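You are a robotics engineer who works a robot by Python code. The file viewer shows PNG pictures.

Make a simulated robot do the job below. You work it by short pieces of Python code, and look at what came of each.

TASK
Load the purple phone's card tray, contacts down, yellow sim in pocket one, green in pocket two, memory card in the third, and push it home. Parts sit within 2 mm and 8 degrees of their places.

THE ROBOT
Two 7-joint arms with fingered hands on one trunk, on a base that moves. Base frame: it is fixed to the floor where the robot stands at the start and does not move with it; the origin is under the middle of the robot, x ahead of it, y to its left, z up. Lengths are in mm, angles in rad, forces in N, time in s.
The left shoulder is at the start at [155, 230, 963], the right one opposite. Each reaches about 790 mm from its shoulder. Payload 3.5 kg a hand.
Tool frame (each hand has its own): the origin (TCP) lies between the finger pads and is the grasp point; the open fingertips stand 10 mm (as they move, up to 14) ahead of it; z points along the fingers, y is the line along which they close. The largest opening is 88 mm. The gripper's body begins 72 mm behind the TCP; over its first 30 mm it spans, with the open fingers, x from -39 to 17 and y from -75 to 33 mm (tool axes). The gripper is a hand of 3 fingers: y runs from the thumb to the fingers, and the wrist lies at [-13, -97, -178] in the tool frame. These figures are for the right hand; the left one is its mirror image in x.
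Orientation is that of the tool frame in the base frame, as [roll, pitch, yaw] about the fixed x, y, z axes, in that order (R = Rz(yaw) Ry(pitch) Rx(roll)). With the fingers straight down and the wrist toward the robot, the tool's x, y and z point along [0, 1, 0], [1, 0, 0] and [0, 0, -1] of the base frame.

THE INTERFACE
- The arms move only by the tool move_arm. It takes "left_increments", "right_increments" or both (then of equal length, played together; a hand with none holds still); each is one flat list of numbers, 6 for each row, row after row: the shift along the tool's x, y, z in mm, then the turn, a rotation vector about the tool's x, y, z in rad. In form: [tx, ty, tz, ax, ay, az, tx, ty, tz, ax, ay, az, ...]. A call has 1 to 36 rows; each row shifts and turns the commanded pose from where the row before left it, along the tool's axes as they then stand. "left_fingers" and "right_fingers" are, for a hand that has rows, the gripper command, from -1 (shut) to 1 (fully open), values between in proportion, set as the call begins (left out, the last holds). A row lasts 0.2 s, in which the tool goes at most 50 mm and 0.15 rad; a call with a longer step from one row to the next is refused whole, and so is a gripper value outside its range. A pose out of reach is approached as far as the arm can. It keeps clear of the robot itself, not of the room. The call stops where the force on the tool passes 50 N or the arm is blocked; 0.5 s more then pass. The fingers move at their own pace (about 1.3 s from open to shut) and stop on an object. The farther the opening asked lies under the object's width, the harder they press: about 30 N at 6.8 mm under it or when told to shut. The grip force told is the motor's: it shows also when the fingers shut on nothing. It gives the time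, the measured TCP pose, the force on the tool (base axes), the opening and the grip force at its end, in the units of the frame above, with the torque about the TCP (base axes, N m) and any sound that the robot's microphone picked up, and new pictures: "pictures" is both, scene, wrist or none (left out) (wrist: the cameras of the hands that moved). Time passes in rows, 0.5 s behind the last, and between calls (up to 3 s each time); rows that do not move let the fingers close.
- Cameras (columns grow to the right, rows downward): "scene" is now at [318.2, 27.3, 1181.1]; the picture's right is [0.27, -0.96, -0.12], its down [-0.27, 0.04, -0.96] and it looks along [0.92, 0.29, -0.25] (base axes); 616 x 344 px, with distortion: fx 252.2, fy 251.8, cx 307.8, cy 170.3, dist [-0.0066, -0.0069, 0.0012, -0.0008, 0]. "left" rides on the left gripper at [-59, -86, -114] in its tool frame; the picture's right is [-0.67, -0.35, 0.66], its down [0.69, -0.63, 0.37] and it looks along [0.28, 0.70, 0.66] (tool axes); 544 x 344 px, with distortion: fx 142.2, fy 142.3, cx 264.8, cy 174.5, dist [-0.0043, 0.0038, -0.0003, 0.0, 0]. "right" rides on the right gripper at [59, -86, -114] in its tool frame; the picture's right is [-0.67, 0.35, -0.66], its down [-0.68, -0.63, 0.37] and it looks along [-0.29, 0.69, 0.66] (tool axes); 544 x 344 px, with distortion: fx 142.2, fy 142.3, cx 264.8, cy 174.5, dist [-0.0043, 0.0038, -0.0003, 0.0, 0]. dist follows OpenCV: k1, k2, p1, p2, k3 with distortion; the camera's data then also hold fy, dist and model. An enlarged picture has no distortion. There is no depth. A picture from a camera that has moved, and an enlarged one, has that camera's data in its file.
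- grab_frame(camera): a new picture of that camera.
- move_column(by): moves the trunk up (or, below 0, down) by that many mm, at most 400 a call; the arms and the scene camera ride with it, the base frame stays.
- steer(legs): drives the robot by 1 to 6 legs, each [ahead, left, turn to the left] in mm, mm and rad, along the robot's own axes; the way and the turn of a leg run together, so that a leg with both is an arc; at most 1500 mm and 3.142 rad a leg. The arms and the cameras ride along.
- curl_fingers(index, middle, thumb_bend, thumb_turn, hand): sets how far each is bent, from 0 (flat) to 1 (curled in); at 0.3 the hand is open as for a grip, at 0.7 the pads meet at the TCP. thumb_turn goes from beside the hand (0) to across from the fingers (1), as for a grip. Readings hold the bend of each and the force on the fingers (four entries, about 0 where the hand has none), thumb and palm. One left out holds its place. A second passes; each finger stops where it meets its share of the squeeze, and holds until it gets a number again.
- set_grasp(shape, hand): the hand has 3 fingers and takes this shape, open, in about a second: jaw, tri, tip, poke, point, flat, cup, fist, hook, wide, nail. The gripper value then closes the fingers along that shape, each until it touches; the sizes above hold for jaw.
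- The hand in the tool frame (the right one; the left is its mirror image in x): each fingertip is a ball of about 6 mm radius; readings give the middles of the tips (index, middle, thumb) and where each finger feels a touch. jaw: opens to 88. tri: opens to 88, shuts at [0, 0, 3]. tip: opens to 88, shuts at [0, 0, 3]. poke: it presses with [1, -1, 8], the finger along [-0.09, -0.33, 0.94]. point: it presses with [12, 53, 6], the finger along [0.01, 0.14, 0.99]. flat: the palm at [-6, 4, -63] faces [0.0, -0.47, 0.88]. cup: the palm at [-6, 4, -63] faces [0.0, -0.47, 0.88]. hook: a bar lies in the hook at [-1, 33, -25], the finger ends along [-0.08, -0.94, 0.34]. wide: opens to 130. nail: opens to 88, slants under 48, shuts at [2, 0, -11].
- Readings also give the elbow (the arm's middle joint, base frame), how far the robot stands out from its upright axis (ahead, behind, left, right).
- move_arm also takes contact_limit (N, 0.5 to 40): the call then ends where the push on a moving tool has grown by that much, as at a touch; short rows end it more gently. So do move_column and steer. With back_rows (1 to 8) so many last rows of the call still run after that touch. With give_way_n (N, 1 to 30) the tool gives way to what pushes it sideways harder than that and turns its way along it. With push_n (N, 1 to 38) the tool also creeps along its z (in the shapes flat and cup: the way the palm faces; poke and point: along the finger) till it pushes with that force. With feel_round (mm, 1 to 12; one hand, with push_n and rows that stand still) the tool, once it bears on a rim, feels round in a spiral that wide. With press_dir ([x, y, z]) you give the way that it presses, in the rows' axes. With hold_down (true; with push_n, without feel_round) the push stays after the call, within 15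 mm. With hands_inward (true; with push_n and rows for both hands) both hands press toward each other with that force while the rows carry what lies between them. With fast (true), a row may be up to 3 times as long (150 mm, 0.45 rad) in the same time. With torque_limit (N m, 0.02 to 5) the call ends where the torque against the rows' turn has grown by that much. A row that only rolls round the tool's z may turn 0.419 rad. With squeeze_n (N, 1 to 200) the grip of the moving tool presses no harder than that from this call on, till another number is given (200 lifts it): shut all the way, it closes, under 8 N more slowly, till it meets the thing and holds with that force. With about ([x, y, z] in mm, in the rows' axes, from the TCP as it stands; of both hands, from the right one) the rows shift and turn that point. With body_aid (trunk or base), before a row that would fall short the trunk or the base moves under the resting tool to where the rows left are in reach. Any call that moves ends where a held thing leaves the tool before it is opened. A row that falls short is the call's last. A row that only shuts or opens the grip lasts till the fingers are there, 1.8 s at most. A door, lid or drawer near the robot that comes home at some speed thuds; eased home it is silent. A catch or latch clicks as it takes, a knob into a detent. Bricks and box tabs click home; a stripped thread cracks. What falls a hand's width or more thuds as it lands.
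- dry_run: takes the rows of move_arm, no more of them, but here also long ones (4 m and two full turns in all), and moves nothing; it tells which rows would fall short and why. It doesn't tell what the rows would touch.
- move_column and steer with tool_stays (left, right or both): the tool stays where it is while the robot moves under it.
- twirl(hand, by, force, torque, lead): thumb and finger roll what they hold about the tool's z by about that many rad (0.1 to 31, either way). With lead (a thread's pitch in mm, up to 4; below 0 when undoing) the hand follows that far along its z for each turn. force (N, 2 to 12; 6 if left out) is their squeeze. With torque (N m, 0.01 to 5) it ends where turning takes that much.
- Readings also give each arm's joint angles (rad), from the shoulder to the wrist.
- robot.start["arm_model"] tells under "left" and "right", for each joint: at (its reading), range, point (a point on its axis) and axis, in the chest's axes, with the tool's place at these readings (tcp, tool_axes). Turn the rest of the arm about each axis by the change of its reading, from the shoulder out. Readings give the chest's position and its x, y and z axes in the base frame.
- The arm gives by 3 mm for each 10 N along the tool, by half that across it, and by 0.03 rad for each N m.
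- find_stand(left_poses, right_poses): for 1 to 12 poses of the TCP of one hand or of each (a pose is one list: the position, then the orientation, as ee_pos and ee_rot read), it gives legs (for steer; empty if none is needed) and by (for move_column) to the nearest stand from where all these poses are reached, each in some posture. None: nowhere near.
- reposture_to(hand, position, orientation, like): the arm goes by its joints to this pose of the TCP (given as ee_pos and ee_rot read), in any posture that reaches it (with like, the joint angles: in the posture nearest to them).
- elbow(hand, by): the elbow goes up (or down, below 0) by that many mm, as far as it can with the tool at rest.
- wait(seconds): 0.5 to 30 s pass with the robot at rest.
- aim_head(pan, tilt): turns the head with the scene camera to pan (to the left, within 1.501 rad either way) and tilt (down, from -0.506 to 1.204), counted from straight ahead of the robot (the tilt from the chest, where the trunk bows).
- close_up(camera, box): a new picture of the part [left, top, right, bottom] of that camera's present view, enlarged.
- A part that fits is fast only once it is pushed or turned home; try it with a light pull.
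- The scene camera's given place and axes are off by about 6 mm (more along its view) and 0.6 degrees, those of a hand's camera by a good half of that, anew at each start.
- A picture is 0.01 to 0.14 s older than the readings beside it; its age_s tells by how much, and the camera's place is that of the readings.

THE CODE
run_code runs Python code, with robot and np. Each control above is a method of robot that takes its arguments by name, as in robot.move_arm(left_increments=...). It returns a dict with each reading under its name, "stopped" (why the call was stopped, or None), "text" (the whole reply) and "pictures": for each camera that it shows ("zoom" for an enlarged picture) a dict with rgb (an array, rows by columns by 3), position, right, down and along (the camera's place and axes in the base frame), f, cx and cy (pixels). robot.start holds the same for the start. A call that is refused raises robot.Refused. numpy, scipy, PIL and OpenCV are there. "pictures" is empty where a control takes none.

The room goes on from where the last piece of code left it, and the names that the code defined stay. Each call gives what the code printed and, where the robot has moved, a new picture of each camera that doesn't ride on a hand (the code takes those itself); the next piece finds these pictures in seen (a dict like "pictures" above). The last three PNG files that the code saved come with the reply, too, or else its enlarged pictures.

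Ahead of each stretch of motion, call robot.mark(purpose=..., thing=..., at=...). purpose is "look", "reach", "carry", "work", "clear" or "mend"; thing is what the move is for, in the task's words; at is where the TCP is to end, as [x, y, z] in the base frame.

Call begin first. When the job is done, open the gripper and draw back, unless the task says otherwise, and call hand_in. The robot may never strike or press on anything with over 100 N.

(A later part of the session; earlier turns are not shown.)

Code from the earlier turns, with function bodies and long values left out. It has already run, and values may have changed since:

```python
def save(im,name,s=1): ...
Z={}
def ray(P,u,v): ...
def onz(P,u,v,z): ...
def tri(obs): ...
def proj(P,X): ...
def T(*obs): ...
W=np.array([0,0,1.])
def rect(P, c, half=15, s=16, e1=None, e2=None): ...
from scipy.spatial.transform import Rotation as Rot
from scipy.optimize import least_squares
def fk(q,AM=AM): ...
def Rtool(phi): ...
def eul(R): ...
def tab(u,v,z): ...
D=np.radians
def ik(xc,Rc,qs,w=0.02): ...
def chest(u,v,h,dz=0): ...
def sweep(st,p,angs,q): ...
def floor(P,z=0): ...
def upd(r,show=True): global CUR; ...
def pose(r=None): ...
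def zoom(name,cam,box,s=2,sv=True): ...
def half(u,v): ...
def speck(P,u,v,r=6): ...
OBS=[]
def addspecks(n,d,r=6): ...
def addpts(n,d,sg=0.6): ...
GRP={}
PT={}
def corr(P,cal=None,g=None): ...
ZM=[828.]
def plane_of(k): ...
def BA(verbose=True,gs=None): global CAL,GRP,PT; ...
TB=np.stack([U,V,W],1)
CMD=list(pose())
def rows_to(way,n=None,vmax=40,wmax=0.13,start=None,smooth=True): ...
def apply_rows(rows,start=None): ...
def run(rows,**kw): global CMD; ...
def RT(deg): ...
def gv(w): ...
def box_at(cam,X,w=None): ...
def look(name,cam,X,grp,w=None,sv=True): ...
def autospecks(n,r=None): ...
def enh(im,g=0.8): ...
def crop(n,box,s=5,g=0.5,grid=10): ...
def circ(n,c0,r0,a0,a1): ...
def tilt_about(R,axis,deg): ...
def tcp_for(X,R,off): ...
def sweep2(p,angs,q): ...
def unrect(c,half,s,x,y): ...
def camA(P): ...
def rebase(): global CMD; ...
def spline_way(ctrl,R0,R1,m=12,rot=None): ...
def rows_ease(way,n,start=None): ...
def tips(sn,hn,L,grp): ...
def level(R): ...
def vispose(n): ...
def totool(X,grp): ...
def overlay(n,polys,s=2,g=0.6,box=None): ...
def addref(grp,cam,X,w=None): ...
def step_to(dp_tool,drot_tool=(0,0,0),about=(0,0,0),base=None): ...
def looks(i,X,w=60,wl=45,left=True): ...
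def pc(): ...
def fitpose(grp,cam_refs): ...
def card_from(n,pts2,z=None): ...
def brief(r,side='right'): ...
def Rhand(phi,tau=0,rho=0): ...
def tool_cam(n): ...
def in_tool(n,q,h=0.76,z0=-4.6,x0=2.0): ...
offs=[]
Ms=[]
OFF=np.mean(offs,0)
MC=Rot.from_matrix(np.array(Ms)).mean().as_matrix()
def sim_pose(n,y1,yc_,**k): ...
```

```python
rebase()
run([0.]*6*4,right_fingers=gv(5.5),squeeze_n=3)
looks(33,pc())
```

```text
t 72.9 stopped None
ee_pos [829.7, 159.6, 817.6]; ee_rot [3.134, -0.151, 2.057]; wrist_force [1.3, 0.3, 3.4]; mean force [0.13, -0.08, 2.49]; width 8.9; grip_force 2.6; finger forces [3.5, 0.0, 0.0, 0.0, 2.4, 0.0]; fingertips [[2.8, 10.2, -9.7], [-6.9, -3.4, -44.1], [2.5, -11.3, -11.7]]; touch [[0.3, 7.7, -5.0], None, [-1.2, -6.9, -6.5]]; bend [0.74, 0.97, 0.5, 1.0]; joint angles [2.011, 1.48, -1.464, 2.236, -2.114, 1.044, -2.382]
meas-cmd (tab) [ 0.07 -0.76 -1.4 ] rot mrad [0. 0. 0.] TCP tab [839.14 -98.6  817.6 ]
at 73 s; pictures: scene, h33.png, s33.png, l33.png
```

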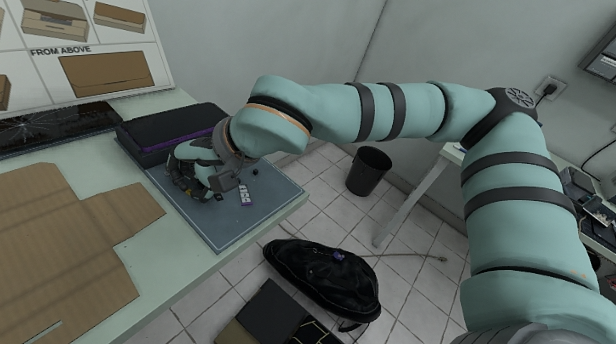

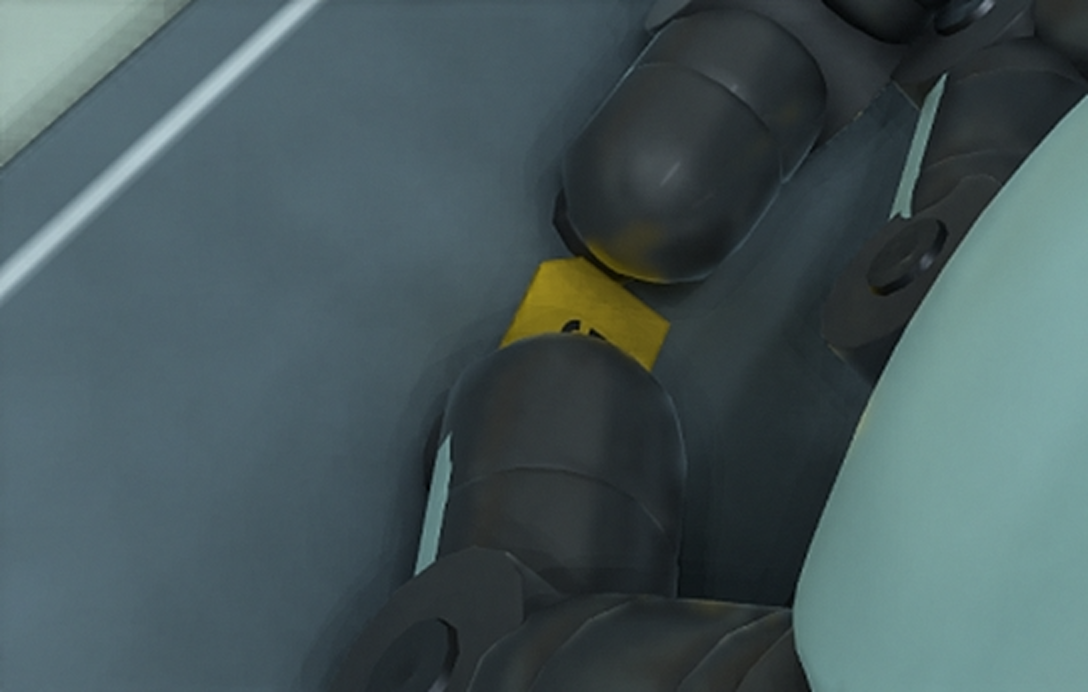

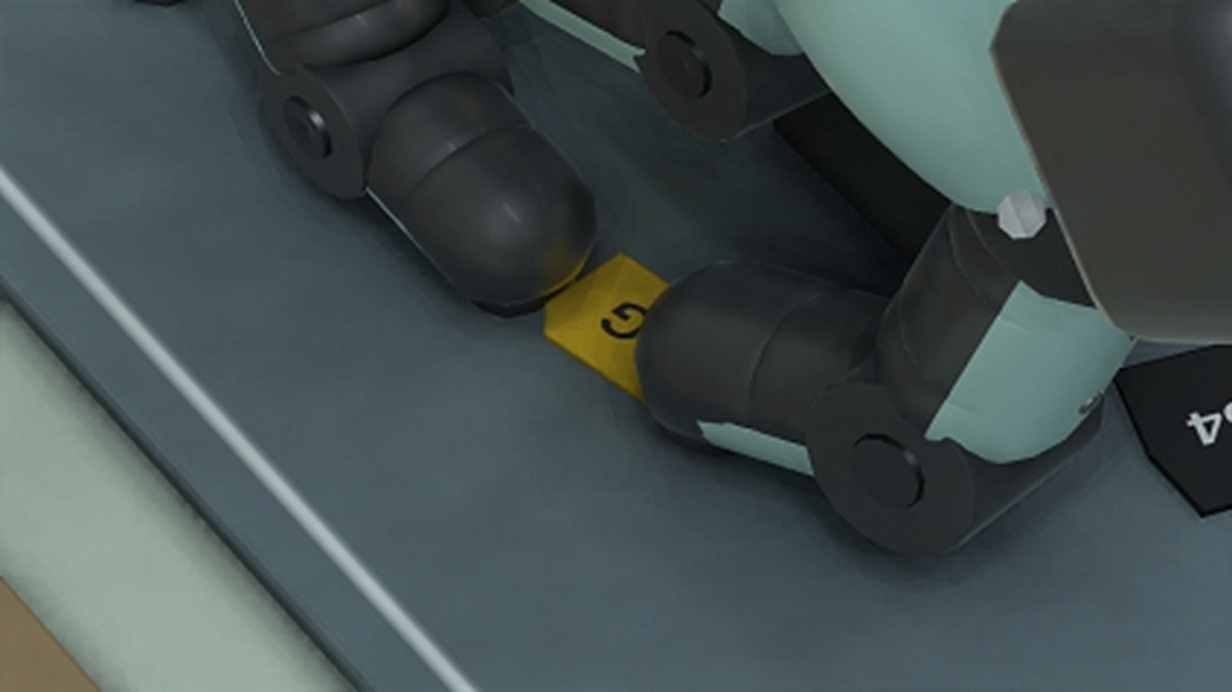

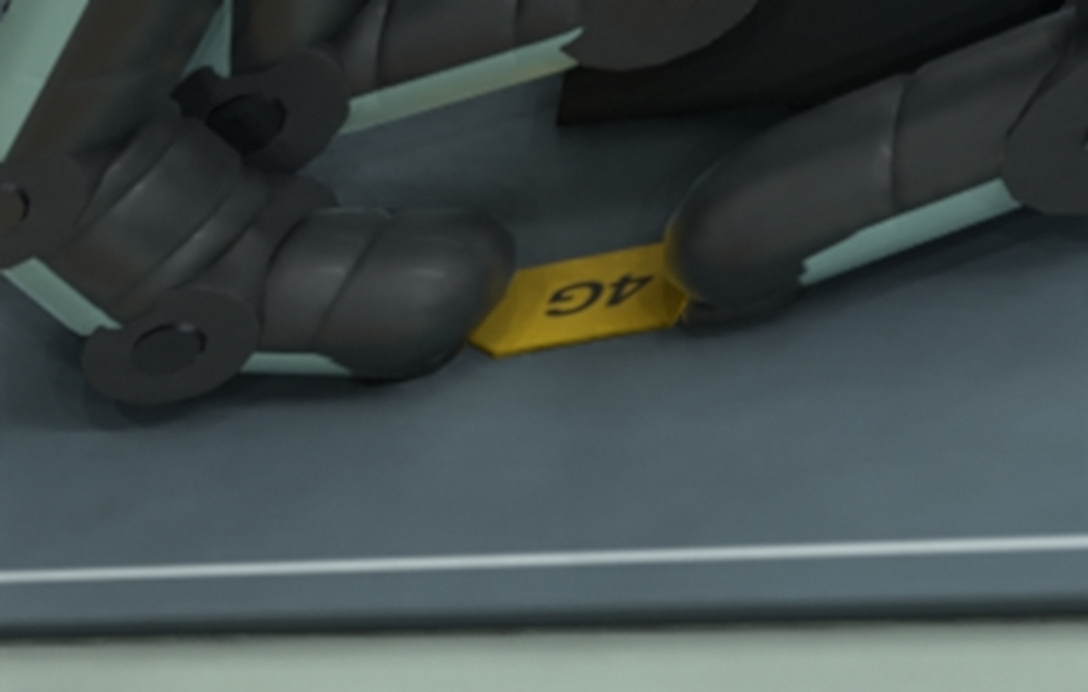

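```python
rebase()
robot.mark(purpose='carry',thing='yellow sim',at=[float(a) for a in CMD[0]+W*10])
up=CMD[1].T@W
run(sum([[float(a) for a in up*s]+[0,0,0] for s in (1.5,2.5,3,3)],[]))
looks(34,pc())
```

```text
t 74.0 stopped None
ee_pos [830.5, 160.5, 826.5]; ee_rot [3.134, -0.151, 2.057]; wrist_force [0.1, 0.3, 0.5]; width 8.2; grip_force 3.9; finger forces [2.1, 0.0, 0.0, 0.0, 2.2, 0.1]; fingertips [[3.4, 8.3, -10.5], [-6.9, -2.6, -45.0], [2.5, -11.3, -11.7]]; touch [[-0.6, 4.5, -5.5], None, [-0.7, -7.4, -6.3]]; bend [0.74, 0.97, 0.5, 1.0]; joint angles [2.028, 1.485, -1.454, 2.232, -2.084, 1.061, -2.405]
meas-cmd (tab) [ 1.03  0.62 -1.1 ] rot mrad [0. 0. 0.] TCP tab [840.17 -97.98 826.5 ]
at 74 s; pictures: scene, h34.png, s34.png, l34.png
```

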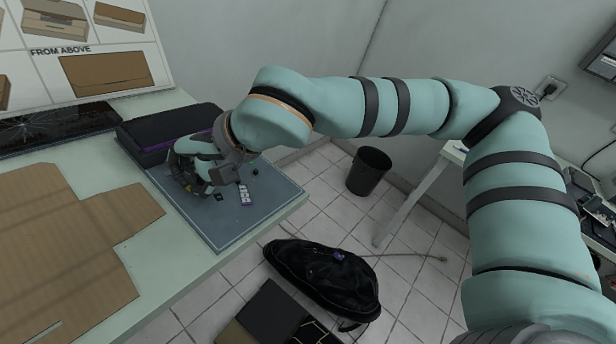

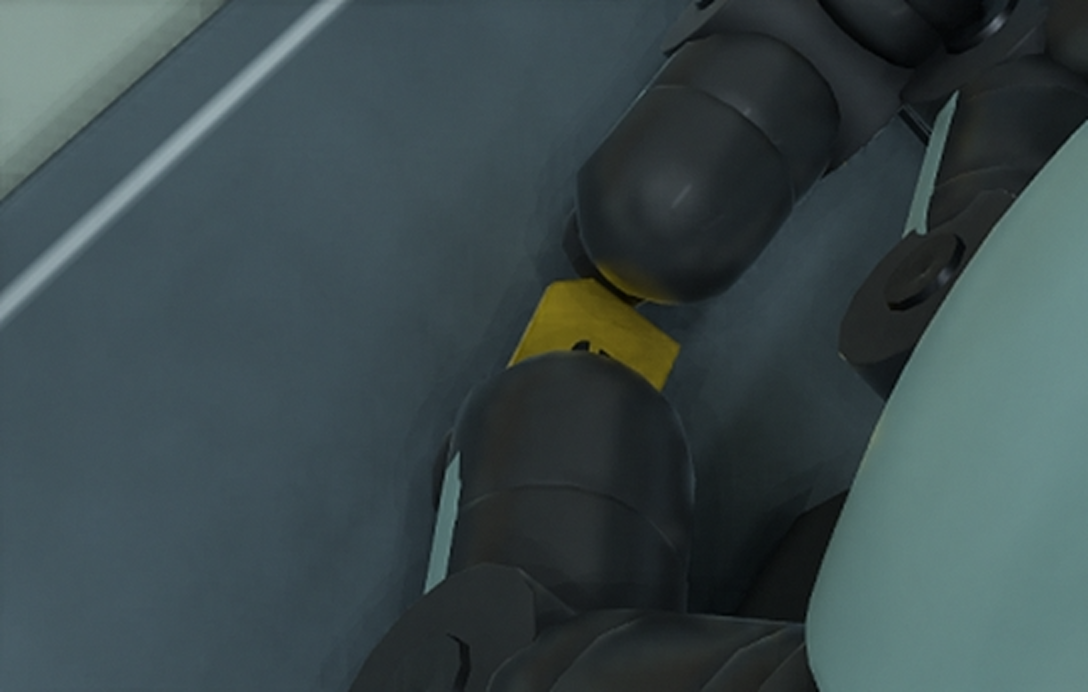

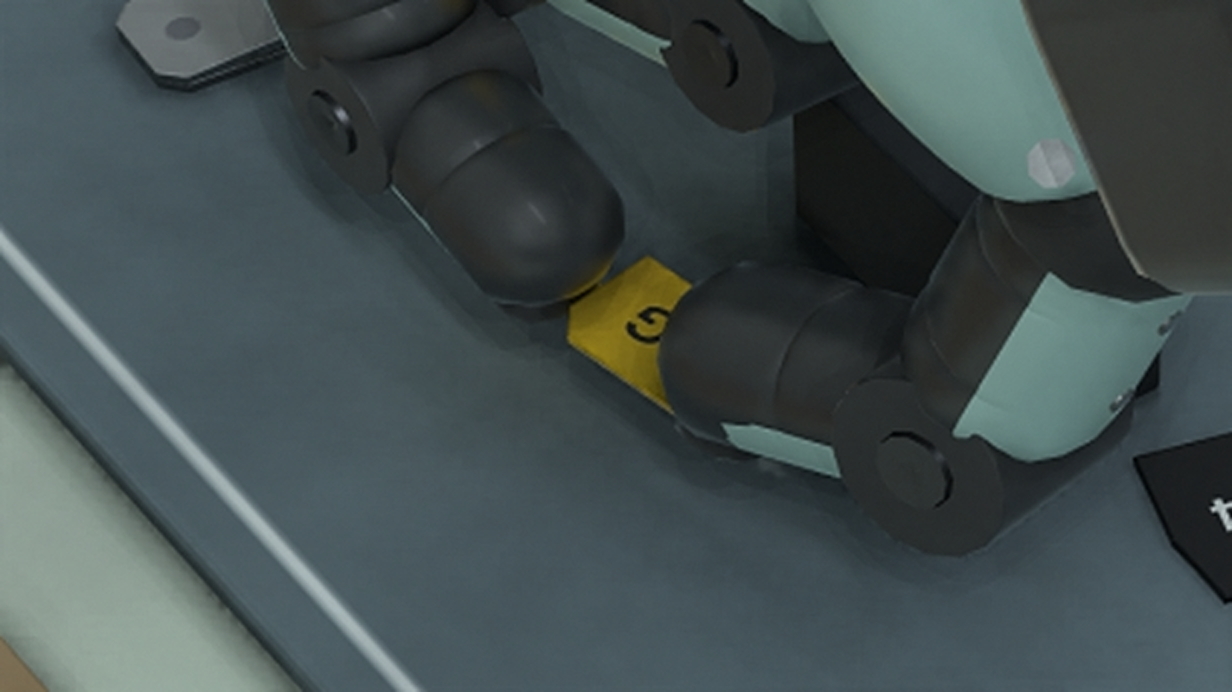

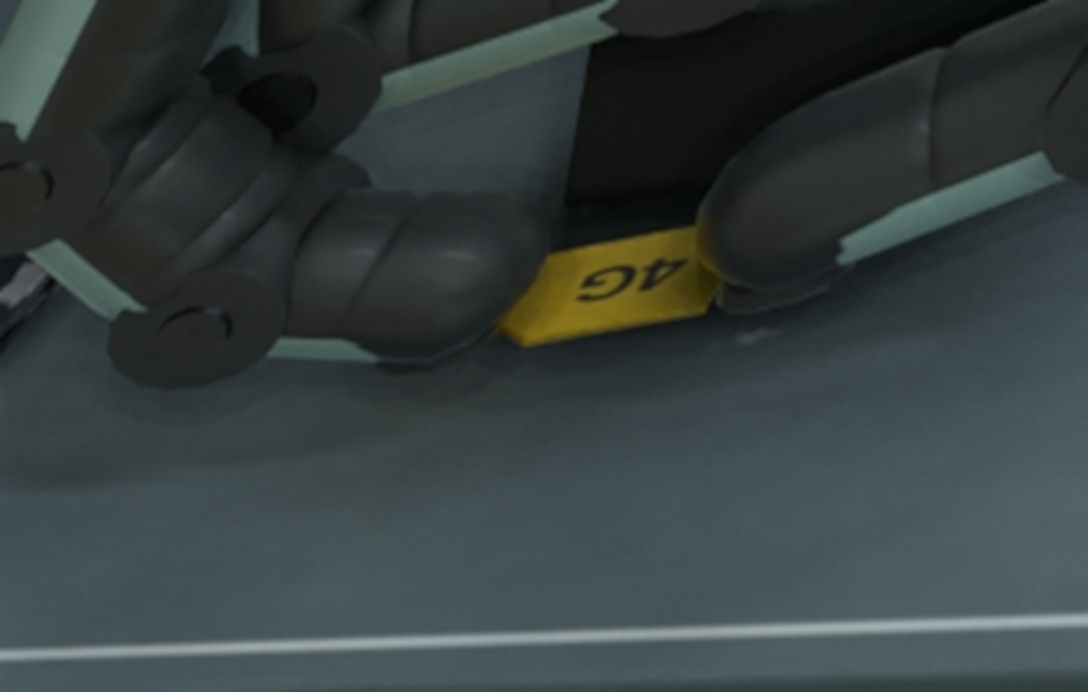

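```python
def tray_from(n,pts,model,z=None,c=None):
    """2D rigid fit of tray model points to picture points laid on the tray's top plane"""
    Q=corr(Z[n]);X=np.array([onz(Q,*half(*q),ZM[0]+1.4+0.7*(1-m[0]/40))@TB for q,m in zip(pts,model)])[:,:2];M=np.array(model,float)
    a=X-X.mean(0);b=M-M.mean(0);ang=np.arctan2((b[:,0]*a[:,1]-b[:,1]*a[:,0]).sum(),(a*b).sum())
    R2=np.array([[np.cos(ang),-np.sin(ang)],[np.sin(ang),np.cos(ang)]]);o=X.mean(0)-R2@M.mean(0)
    return o,np.degrees(ang),(X-(M@R2.T+o)).round(2)
TM=dict(FL=(39.5,7.8),FR=(39.5,-7.8),MFL=(38.4,5.85),MFR=(38.4,-4.1),MNR=(22.6,-5.85),MNL=(22.6,5.85),b2FL=(21.8,6.5),b2NR=(12.2,-6.5),b2NL=(12.2,6.5),b1FL=(11.4,6.5),b1NR=(1.8,-6.5),b1NL=(1.8,6.5))
hp=dict(FL=(354,213),FR=(529,125),MFL=(377,216),MFR=(498,157),MNR=(605,317),b2FL=(472,405),b2NR=(674,426),b1FL=(534,533),b1NR=(738,546),b1NL=(596,659))
o,psi,e=tray_from('h3c',list(hp.values()),[TM[k] for k in hp]);print(o,psi,e.T)
def tray_pt(x,y,dz=0): 
    a=D(psi);return tab(o[0]+x*np.cos(a)-y*np.sin(a),o[1]+x*np.sin(a)+y*np.cos(a),ZM[0]+1.4+0.7*(1-x/40)+dz)
c,ang,L=sim_pose('h34',(681,344),(551,283),z0=-4.9);print('card in tool',c,ang,L)
CARD=np.array([c[0],c[1],-4.9+(c[0]-2)*0.152])   # underside centre
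rebase()
Rp=Rhand(psi-90-ang,0.4,8.65)
end=tcp_for(tray_pt(6.6,0,12),Rp,CARD)
phi0=10.2
way=spline_way([CMD[0],CMD[0]+W*42,end+W*34,end],None,None,rot=lambda t:Rhand(phi0+(psi-90-ang-phi0)*np.clip((t-0.08)/0.84,0,1),0.4,8.65),m=25)
rows=rows_ease(way,25)
d=robot.dry_run(right_increments=rows);print(d['text'])
if d['text'].startswith('every row'):
    robot.mark(purpose='carry',thing='yellow sim',at=[float(a) for a in end-W*12])
    run(rows)
    looks(35,pc()-W*5,w=80,left=False)
```

```text
[ 772.57666408 -150.81754661] -29.45436176084731 [[ 0.01  0.03  0.32 -0.15 -0.14  0.16 -0.12  0.16 -0.15 -0.11]
 [-0.17  0.12  0.29  0.03  0.19 -0.36  0.02 -0.19  0.04  0.05]]
card in tool [ 0.25187674 -1.82986855] 3.3200050546953905 9.059903638743256
rows 25 max step 6.1 0.132
every row is in reach
right fingertips at the last pose, as now bent (base frame): [[787.0, 77.0, 841.0], [776.0, 93.0, 874.0], [791.0, 97.0, 843.0]]
t 79.2 stopped None
ee_pos [788.1, 86.7, 832.4]; ee_rot [3.14, -0.148, -0.269]; wrist_force [0.3, -1.0, -0.1]; width 8.2; grip_force 2.6; finger forces [2.0, 0.0, 0.1, 0.1, 2.1, 0.0]; fingertips [[3.4, 8.3, -10.5], [-6.9, -2.6, -45.0], [2.5, -11.3, -11.7]]; touch [[-0.9, 6.3, -5.6], None, [-1.3, -7.5, -6.0]]; bend [0.74, 0.97, 0.5, 1.0]; joint angles [2.347, 1.093, -1.758, 2.037, -2.257, 2.485, -0.808]
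meas-cmd (tab) [-0.3   0.4   1.49] rot mrad [ 6.2 -0.4 -4.2] TCP tab [ 777.45 -155.52  832.4 ]
at 79 s; pictures: scene, h35.png, s35.png
```

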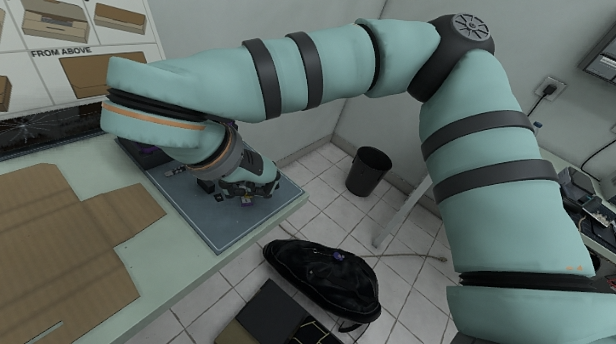

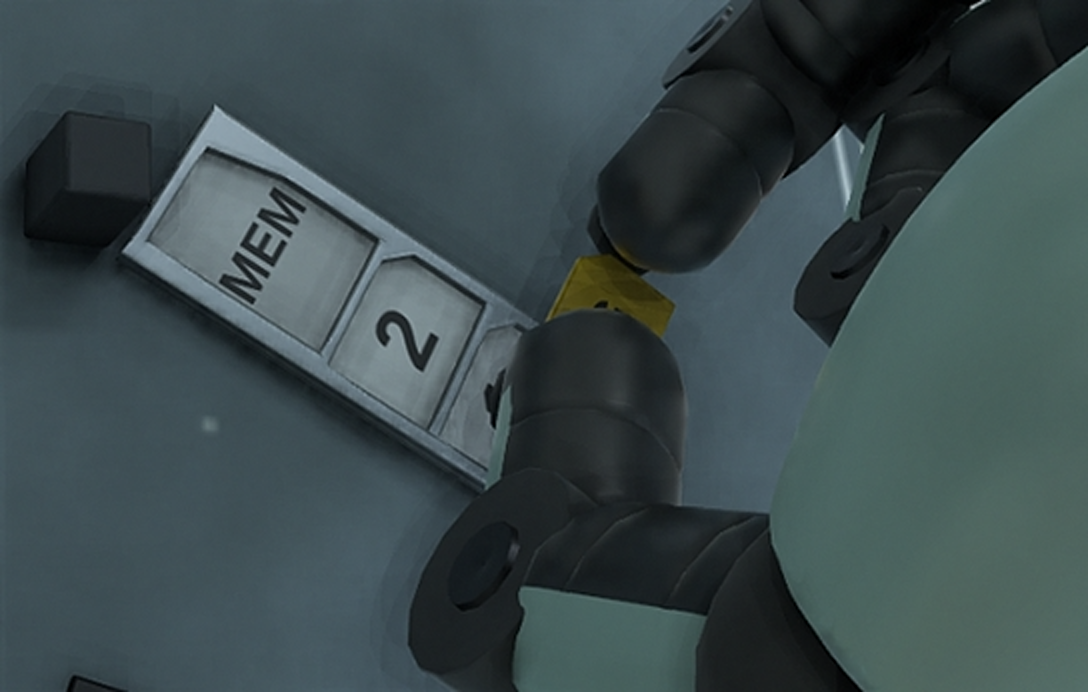

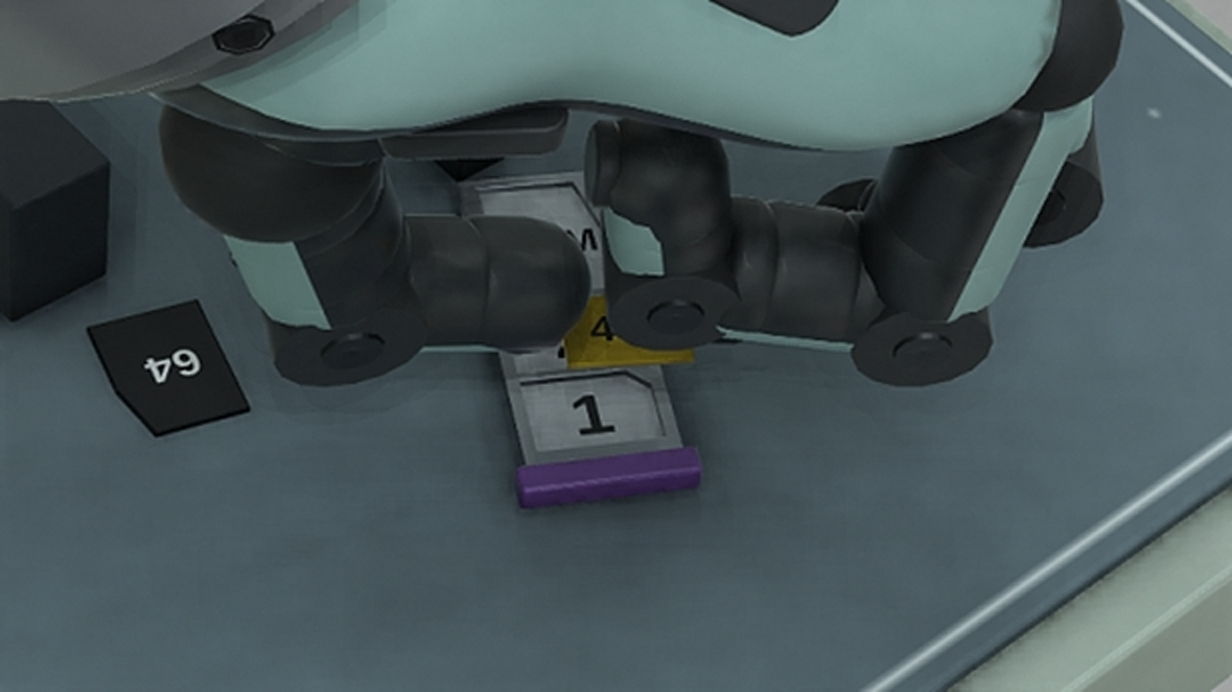

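```python
cardw=lambda: pose()[0]+pose()[1]@CARD
look('s35z','scene',cardw()-W*5,'S35',w=50,sv=False);look('h35z','right',cardw()-W*3+tray_pt(8,0)-tray_pt(0,0),'R35',w=60,sv=False)
addref('R35','right',tab(835,-110,823));addref('R35','right',tab(800,-200,823));addref('S35','scene',tab(770,-130,823));autospecks('h35');autospecks('s35')
save(enh(Z['s35z']['rgb'],0.7),'a1.png',2);save(enh(Z['h35z']['rgb'],0.7),'a2.png',2)
```

```text
ref158 []
ref159 [('spE', np.float64(8.2), np.float64(-1.0)), ('spG', np.float64(6.1), np.float64(-0.3))]
ref160 [('spF', np.float64(-0.2), np.float64(0.3))]
h35 [('spC', np.float64(11.4), np.float64(-1.2))]
s35 [('spG', np.float64(-0.1), np.float64(0.7))]
at 79 s; pictures: a1.png, a2.png
```

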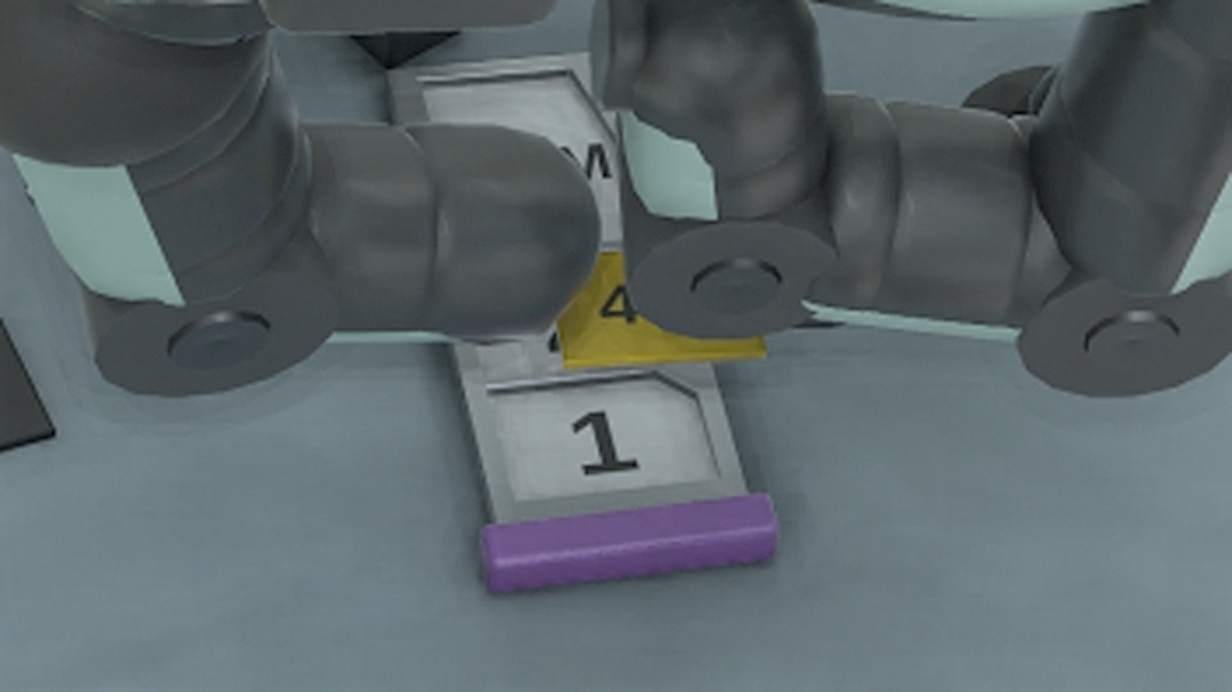

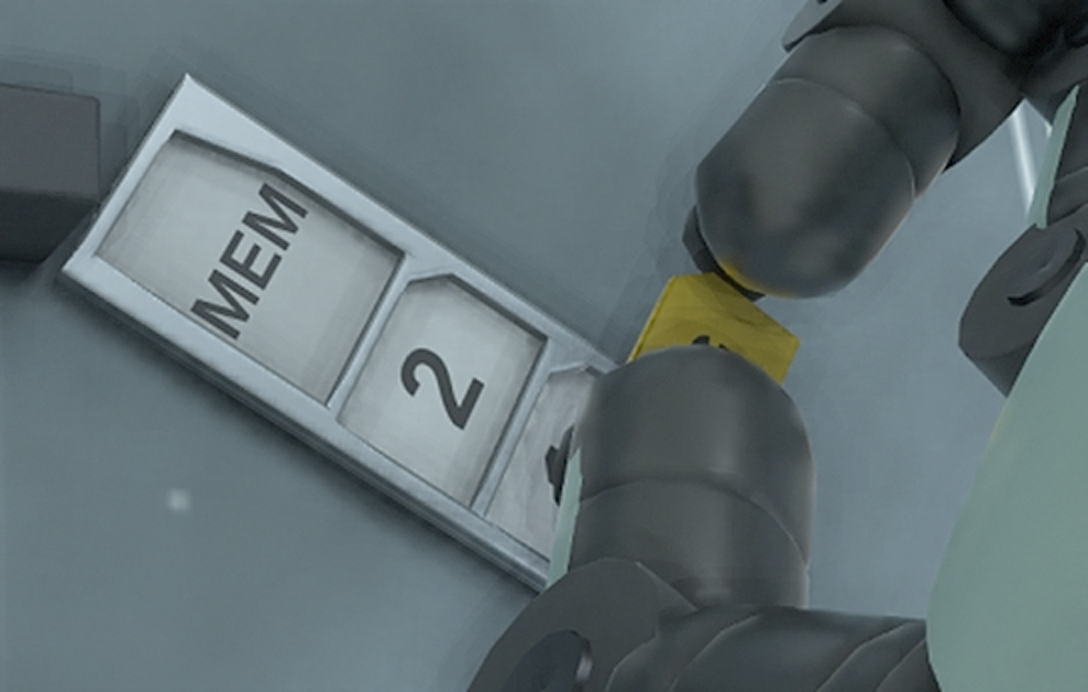

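```python
TM.update(b1c=(11.4,-4.5),b1d=(9.4,-6.5),b2c=(21.8,-4.5),b2d=(19.8,-6.5),RN=(0,-7.8),LN=(0,7.8))
def trayR(): 
    return TB@Rot.from_euler('z',psi,degrees=True).as_matrix()@Rot.from_euler('y',np.arctan(0.7/40)).as_matrix()
def trayX(m): 
    m=np.r_[m,0][:3];return tray_pt(0,0)+trayR()@m
SIM=dict(NR=(-4.4,-6.15,0),NL=(-4.4,6.15,0),FL=(4.4,6.15,0),c=(4.4,-4.3,0),d=(2.55,-6.15,0))   # card top, tray-like axes
def fit_card(views,model,x0,level=0.03,verbose=True):
    """views: {pic:(tray_pts,card_pts)}; pose of the card's top in the tray frame"""
    grps=sorted({Z[n]['grp'] for n in views});TR=trayR();T0=tray_pt(0,0)
    def cams(x): return {n:corr(Z[n],None,x[6+6*grps.index(Z[n]['grp']):][:6]) for n in views}
    ref=[o_ for o_ in OBS if Z[o_[0]]['grp'] in grps and o_[1].startswith('sp')]
    def f(x,det=False):
        Rc=Rot.from_rotvec(x[3:6]).as_matrix();C=cams(x);res=[];dd={}
        for n,(tp_,cp_) in views.items():
            for k,q in tp_.items(): e=proj(C[n],trayX(TM[k]))-half(*q);res+=list(e/0.7);dd[n,k]=(2*e).round(1).tolist()
            for k,q in cp_.items():
                X=lambda kk:proj(C[n],T0+TR@(x[:3]+Rc@np.array(model[kk],float)))
                if isinstance(k,tuple):
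                    a,b=X(k[0]),X(k[1]);t=(b-a)/np.linalg.norm(b-a);w=np.array(half(*q))-a;e=np.array([t[0]*w[1]-t[1]*w[0]])
                else: e=X(k)-half(*q)
                res+=list(e/0.5);dd[n,'card',k]=(2*e).round(1).tolist()
        if det: return dd
        for o_ in ref: res+=list((proj(corr(Z[o_[0]],None,x[6+6*grps.index(Z[o_[0]]['grp']):][:6]),PT[o_[1]])-o_[2:4])/1.5)
        for i in range(len(grps)): res+=list(x[6+6*i:12+6*i]/np.array([1,1,1,.002,.002,.002]))
        res+=list(x[3:5]/level)
        return np.array(res)
    s=least_squares(f,np.r_[x0,np.zeros(3+6*len(grps))]);sd=np.sqrt(np.diag(np.linalg.inv(s.jac.T@s.jac)))
    for i,g in enumerate(grps): GRP[g]=s.x[6+6*i:12+6*i]
    print('card in tray',s.x[:3].round(2),'deg',np.degrees(s.x[3:6]).round(1),'sd',sd[:3].round(2),np.degrees(sd[3:6]).round(1))
    if verbose: print(f(s.x,True))
    return s.x[:6]
x=fit_card({'h35z':(dict(FR=(188,72),FL=(62,269),MFR=(174,128),MFL=(95,255),MNR=(405,250),MNL=(329,407),b2NR=(548,336),b2FL=(336,421),b2NL=(471,509),b1FL=(484,518)),{'NR':(800,339),'c':(677,277),('c','FL'):(635,358),('NR','NL'):(783,379),('NR','d'):(750,299)}),
 's35z':(dict(FL=(390,70),MFL=(415,79),MFR=(573,67),b1FL=(486,384),b1NL=(512,502),b1NR=(721,478),b1c=(657,368)),{'NL':(565,360),'NR':(766,349),('NL','FL'):(557,320)})},SIM,[6.6,0,13])
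p,R=vispose('h35z');cw=trayX(x[:3]);print('card top in tool',((cw-p)@R).round(2),GRP['R35'],GRP['S35'])
```

```text
card in tray [ 6.33 -1.94 12.48] deg [ 0.8 -0.6 -2.8] sd [0.05 0.06 0.09] [0.5 0.7 0.4]
{('h35z', 'FR'): [-0.7, 0.5], ('h35z', 'FL'): [-0.1, 0.6], ('h35z', 'MFR'): [0.9, -0.8], ('h35z', 'MFL'): [0.2, -0.8], ('h35z', 'MNR'): [2.0, 2.6], ('h35z', 'MNL'): [-1.1, -2.0], ('h35z', 'b2NR'): [1.4, 1.2], ('h35z', 'b2FL'): [-1.2, 0.4], ('h35z', 'b2NL'): [0.1, 0.4], ('h35z', 'b1FL'): [-1.8, -1.3], ('h35z', 'card', 'NR'): [0.9, 0.2], ('h35z', 'card', 'c'): [-1.4, -2.1], ('h35z', 'card', ('c', 'FL')): [0.5], ('h35z', 'card', ('NR', 'NL')): [0.9], ('h35z', 'card', ('NR', 'd')): [1.2], ('s35z', 'FL'): [-3.0, -1.2], ('s35z', 'MFL'): [5.0, -0.7], ('s35z', 'MFR'): [-1.7, -1.4], ('s35z', 'b1FL'): [-1.4, 2.2], ('s35z', 'b1NL'): [0.8, -0.0], ('s35z', 'b1NR'): [-0.5, 0.4], ('s35z', 'b1c'): [1.4, -0.1], ('s35z', 'card', 'NL'): [-0.2, 0.5], ('s35z', 'card', 'NR'): [-0.4, -0.1], ('s35z', 'card', ('NL', 'FL')): [-0.3]}
card top in tool [-0.25 -0.6  -4.56] [ 1.53302922  0.48814787 -0.38625774  0.00052718 -0.00045476 -0.00185895] [-0.79925069  0.39651556  0.29432352 -0.0003977  -0.00144704 -0.00012046]
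at 79 s; pictures: none, as the robot has not moved
```

```python
def move_card(dx,dy,dz,dyaw=0,n=None,about=None,**kw):
    rebase();p,R=CMD;TR=trayR();c=p+R@(CARD if about is None else np.array(about));Rz=Rot.from_euler('z',dyaw,degrees=True).as_matrix()
    end=c+TR@np.array([dx,dy,dz])+Rz@(p-c)
    n=n or max(2,int(abs(dz)/2.2)+1)
    return run(rows_ease([(end,Rz@R)],n) if n>2 else rows_to([(end,Rz@R)],n=n),**kw)
CARD=np.array([-0.25,-0.6,-3.8])
move_card(0.27,1.94,-9.5,2.8,n=6)
def lookz(i,ahead=8):
    look(f's{i}z','scene',cardw(),f'S{i}',w=50,sv=False);look(f'h{i}z','right',cardw()+tray_pt(ahead,0)-tray_pt(0,0),f'R{i}',w=60,sv=False)
    save(enh(Z[f's{i}z']['rgb'],0.7),'a1.png',2);save(enh(Z[f'h{i}z']['rgb'],0.7),'a2.png',2)
lookz(36,11)
```

```text
rows 6 max step 2.2 0.011
t 80.8 stopped None
ee_pos [788.6, 88.0, 820.7]; ee_rot [3.14, -0.146, -0.218]; wrist_force [0.4, -0.3, -0.3]; width 8.2; grip_force 3.0; finger forces [2.1, 0.0, 0.0, 0.1, 2.1, 0.0]; fingertips [[3.4, 8.3, -10.5], [-6.9, -2.6, -45.0], [2.5, -11.3, -11.7]]; touch [[-0.3, 6.4, -6.1], None, [-0.9, -6.9, -5.5]]; bend [0.74, 0.97, 0.5, 1.0]; joint angles [2.325, 1.084, -1.756, 2.056, -2.272, 2.45, -0.803]
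meas-cmd (tab) [-0.22 -0.57 -2.2 ] rot mrad [1.  1.7 2.1] TCP tab [ 778.32 -154.43  820.7 ]
at 81 s; pictures: scene, a1.png, a2.png
```

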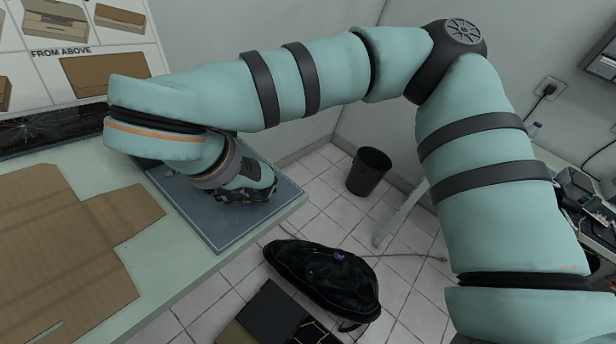

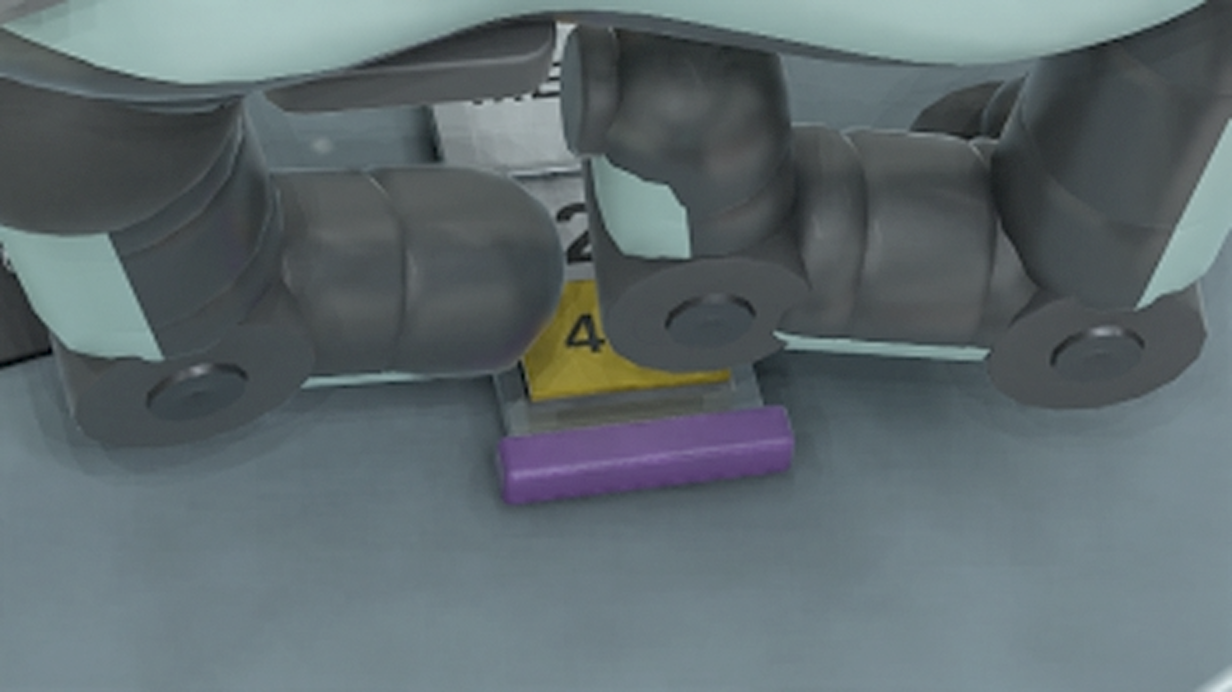

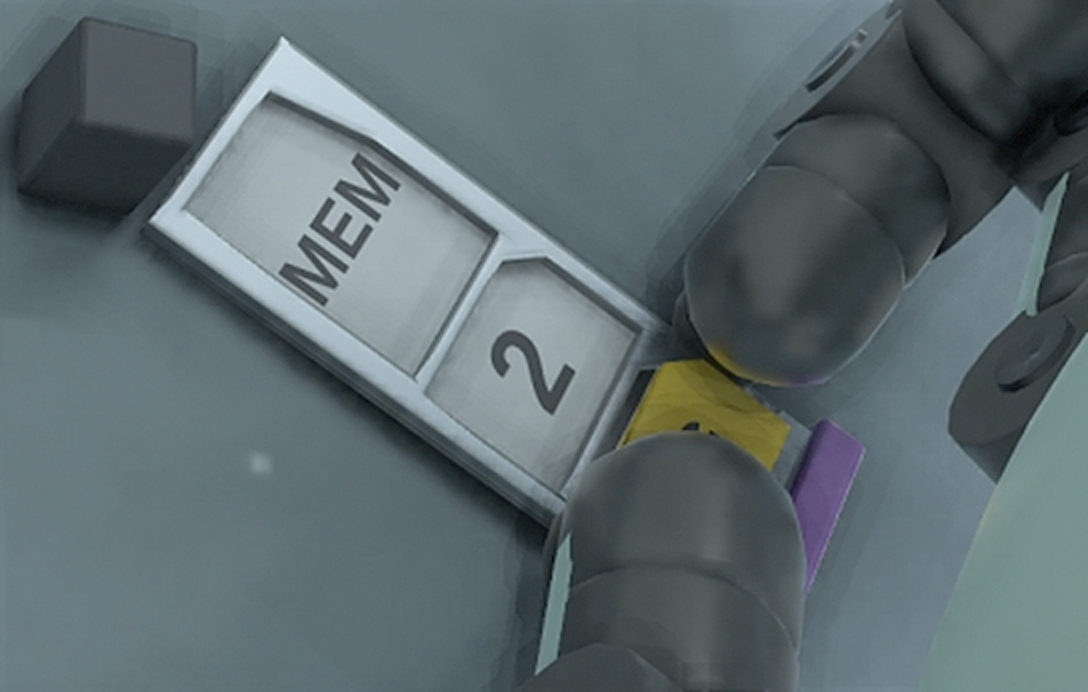

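```python
import inspect
save(enh(Z['h36z']['rgb'],0.6),'a.png',2);save(enh(Z['s36z']['rgb'],0.6),'b.png',2)
```

```text
at 81 s; pictures: a.png, b.png
```

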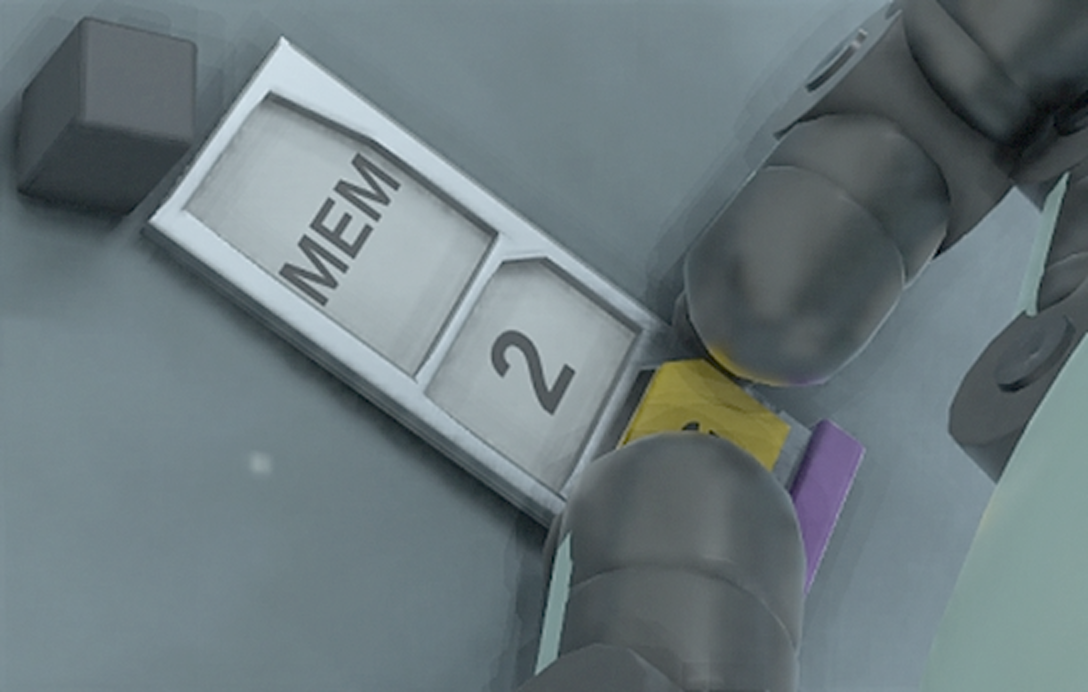

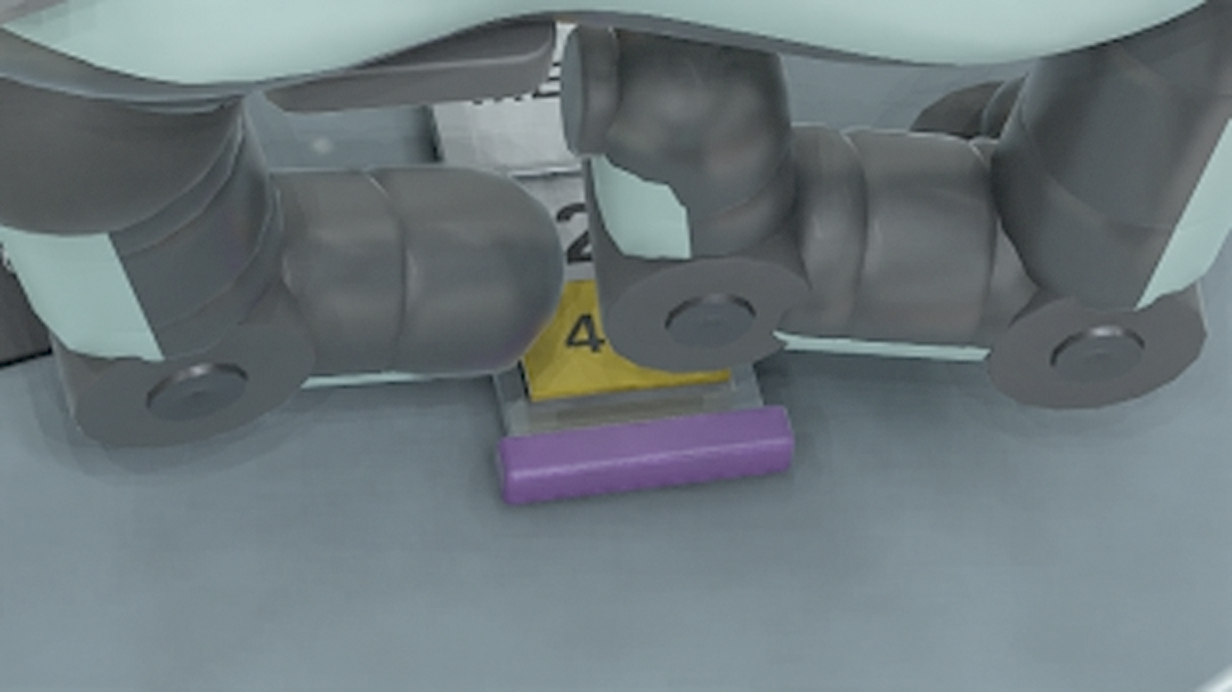

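```python
autospecks('h36z');autospecks('s36z')
x=fit_card({'h36z':({'FR':(282,36),'FL':(148,221),'MFR':(268,91),'MFL':(184,209),'MNR':(499,233),'MNL':(416,379),'b2NR':(644,328),'b2FL':(424,392),'b2NL':(558,494)},{'NR':(792,427),'c':(666,362),('c','FL'):(625,444),('NR','NL'):(772,470)}),
 's36z':({'LN':(505,435),'RN':(764,409),'b1NL':(529,421)},{'NL':(530,396),'NR':(731,378)})},SIM,[6.6,0,2])
save(crop('s36z',(230,120,420,270),6,0.6),'a.png');save(crop('h36z',(260,130,450,300),6,0.6),'b.png')
```

```text
h36z [('spC', np.float64(-2.7), np.float64(8.3))]
s36z []
card in tray [6.12 0.1  1.67] deg [ 0.5  0.2 -1. ] sd [0.05 0.07 0.09] [0.6 0.7 0.4]
{('h36z', 'FR'): [0.3, -0.1], ('h36z', 'FL'): [1.4, 0.1], ('h36z', 'MFR'): [0.2, -1.9], ('h36z', 'MFL'): [-0.3, -0.5], ('h36z', 'MNR'): [0.9, -0.7], ('h36z', 'MNL'): [-0.3, -1.2], ('h36z', 'b2NR'): [-1.5, 0.3], ('h36z', 'b2FL'): [-1.7, 2.8], ('h36z', 'b2NL'): [0.8, 0.3], ('h36z', 'card', 'NR'): [-0.3, 0.5], ('h36z', 'card', 'c'): [0.3, -0.0], ('h36z', 'card', ('c', 'FL')): [-0.6], ('h36z', 'card', ('NR', 'NL')): [0.4], ('s36z', 'LN'): [5.0, 4.7], ('s36z', 'RN'): [-2.5, 1.8], ('s36z', 'b1NL'): [-3.1, -6.0], ('s36z', 'card', 'NL'): [1.2, 0.2], ('s36z', 'card', 'NR'): [-0.9, -0.5]}
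at 81 s; pictures: a.png, b.png
```

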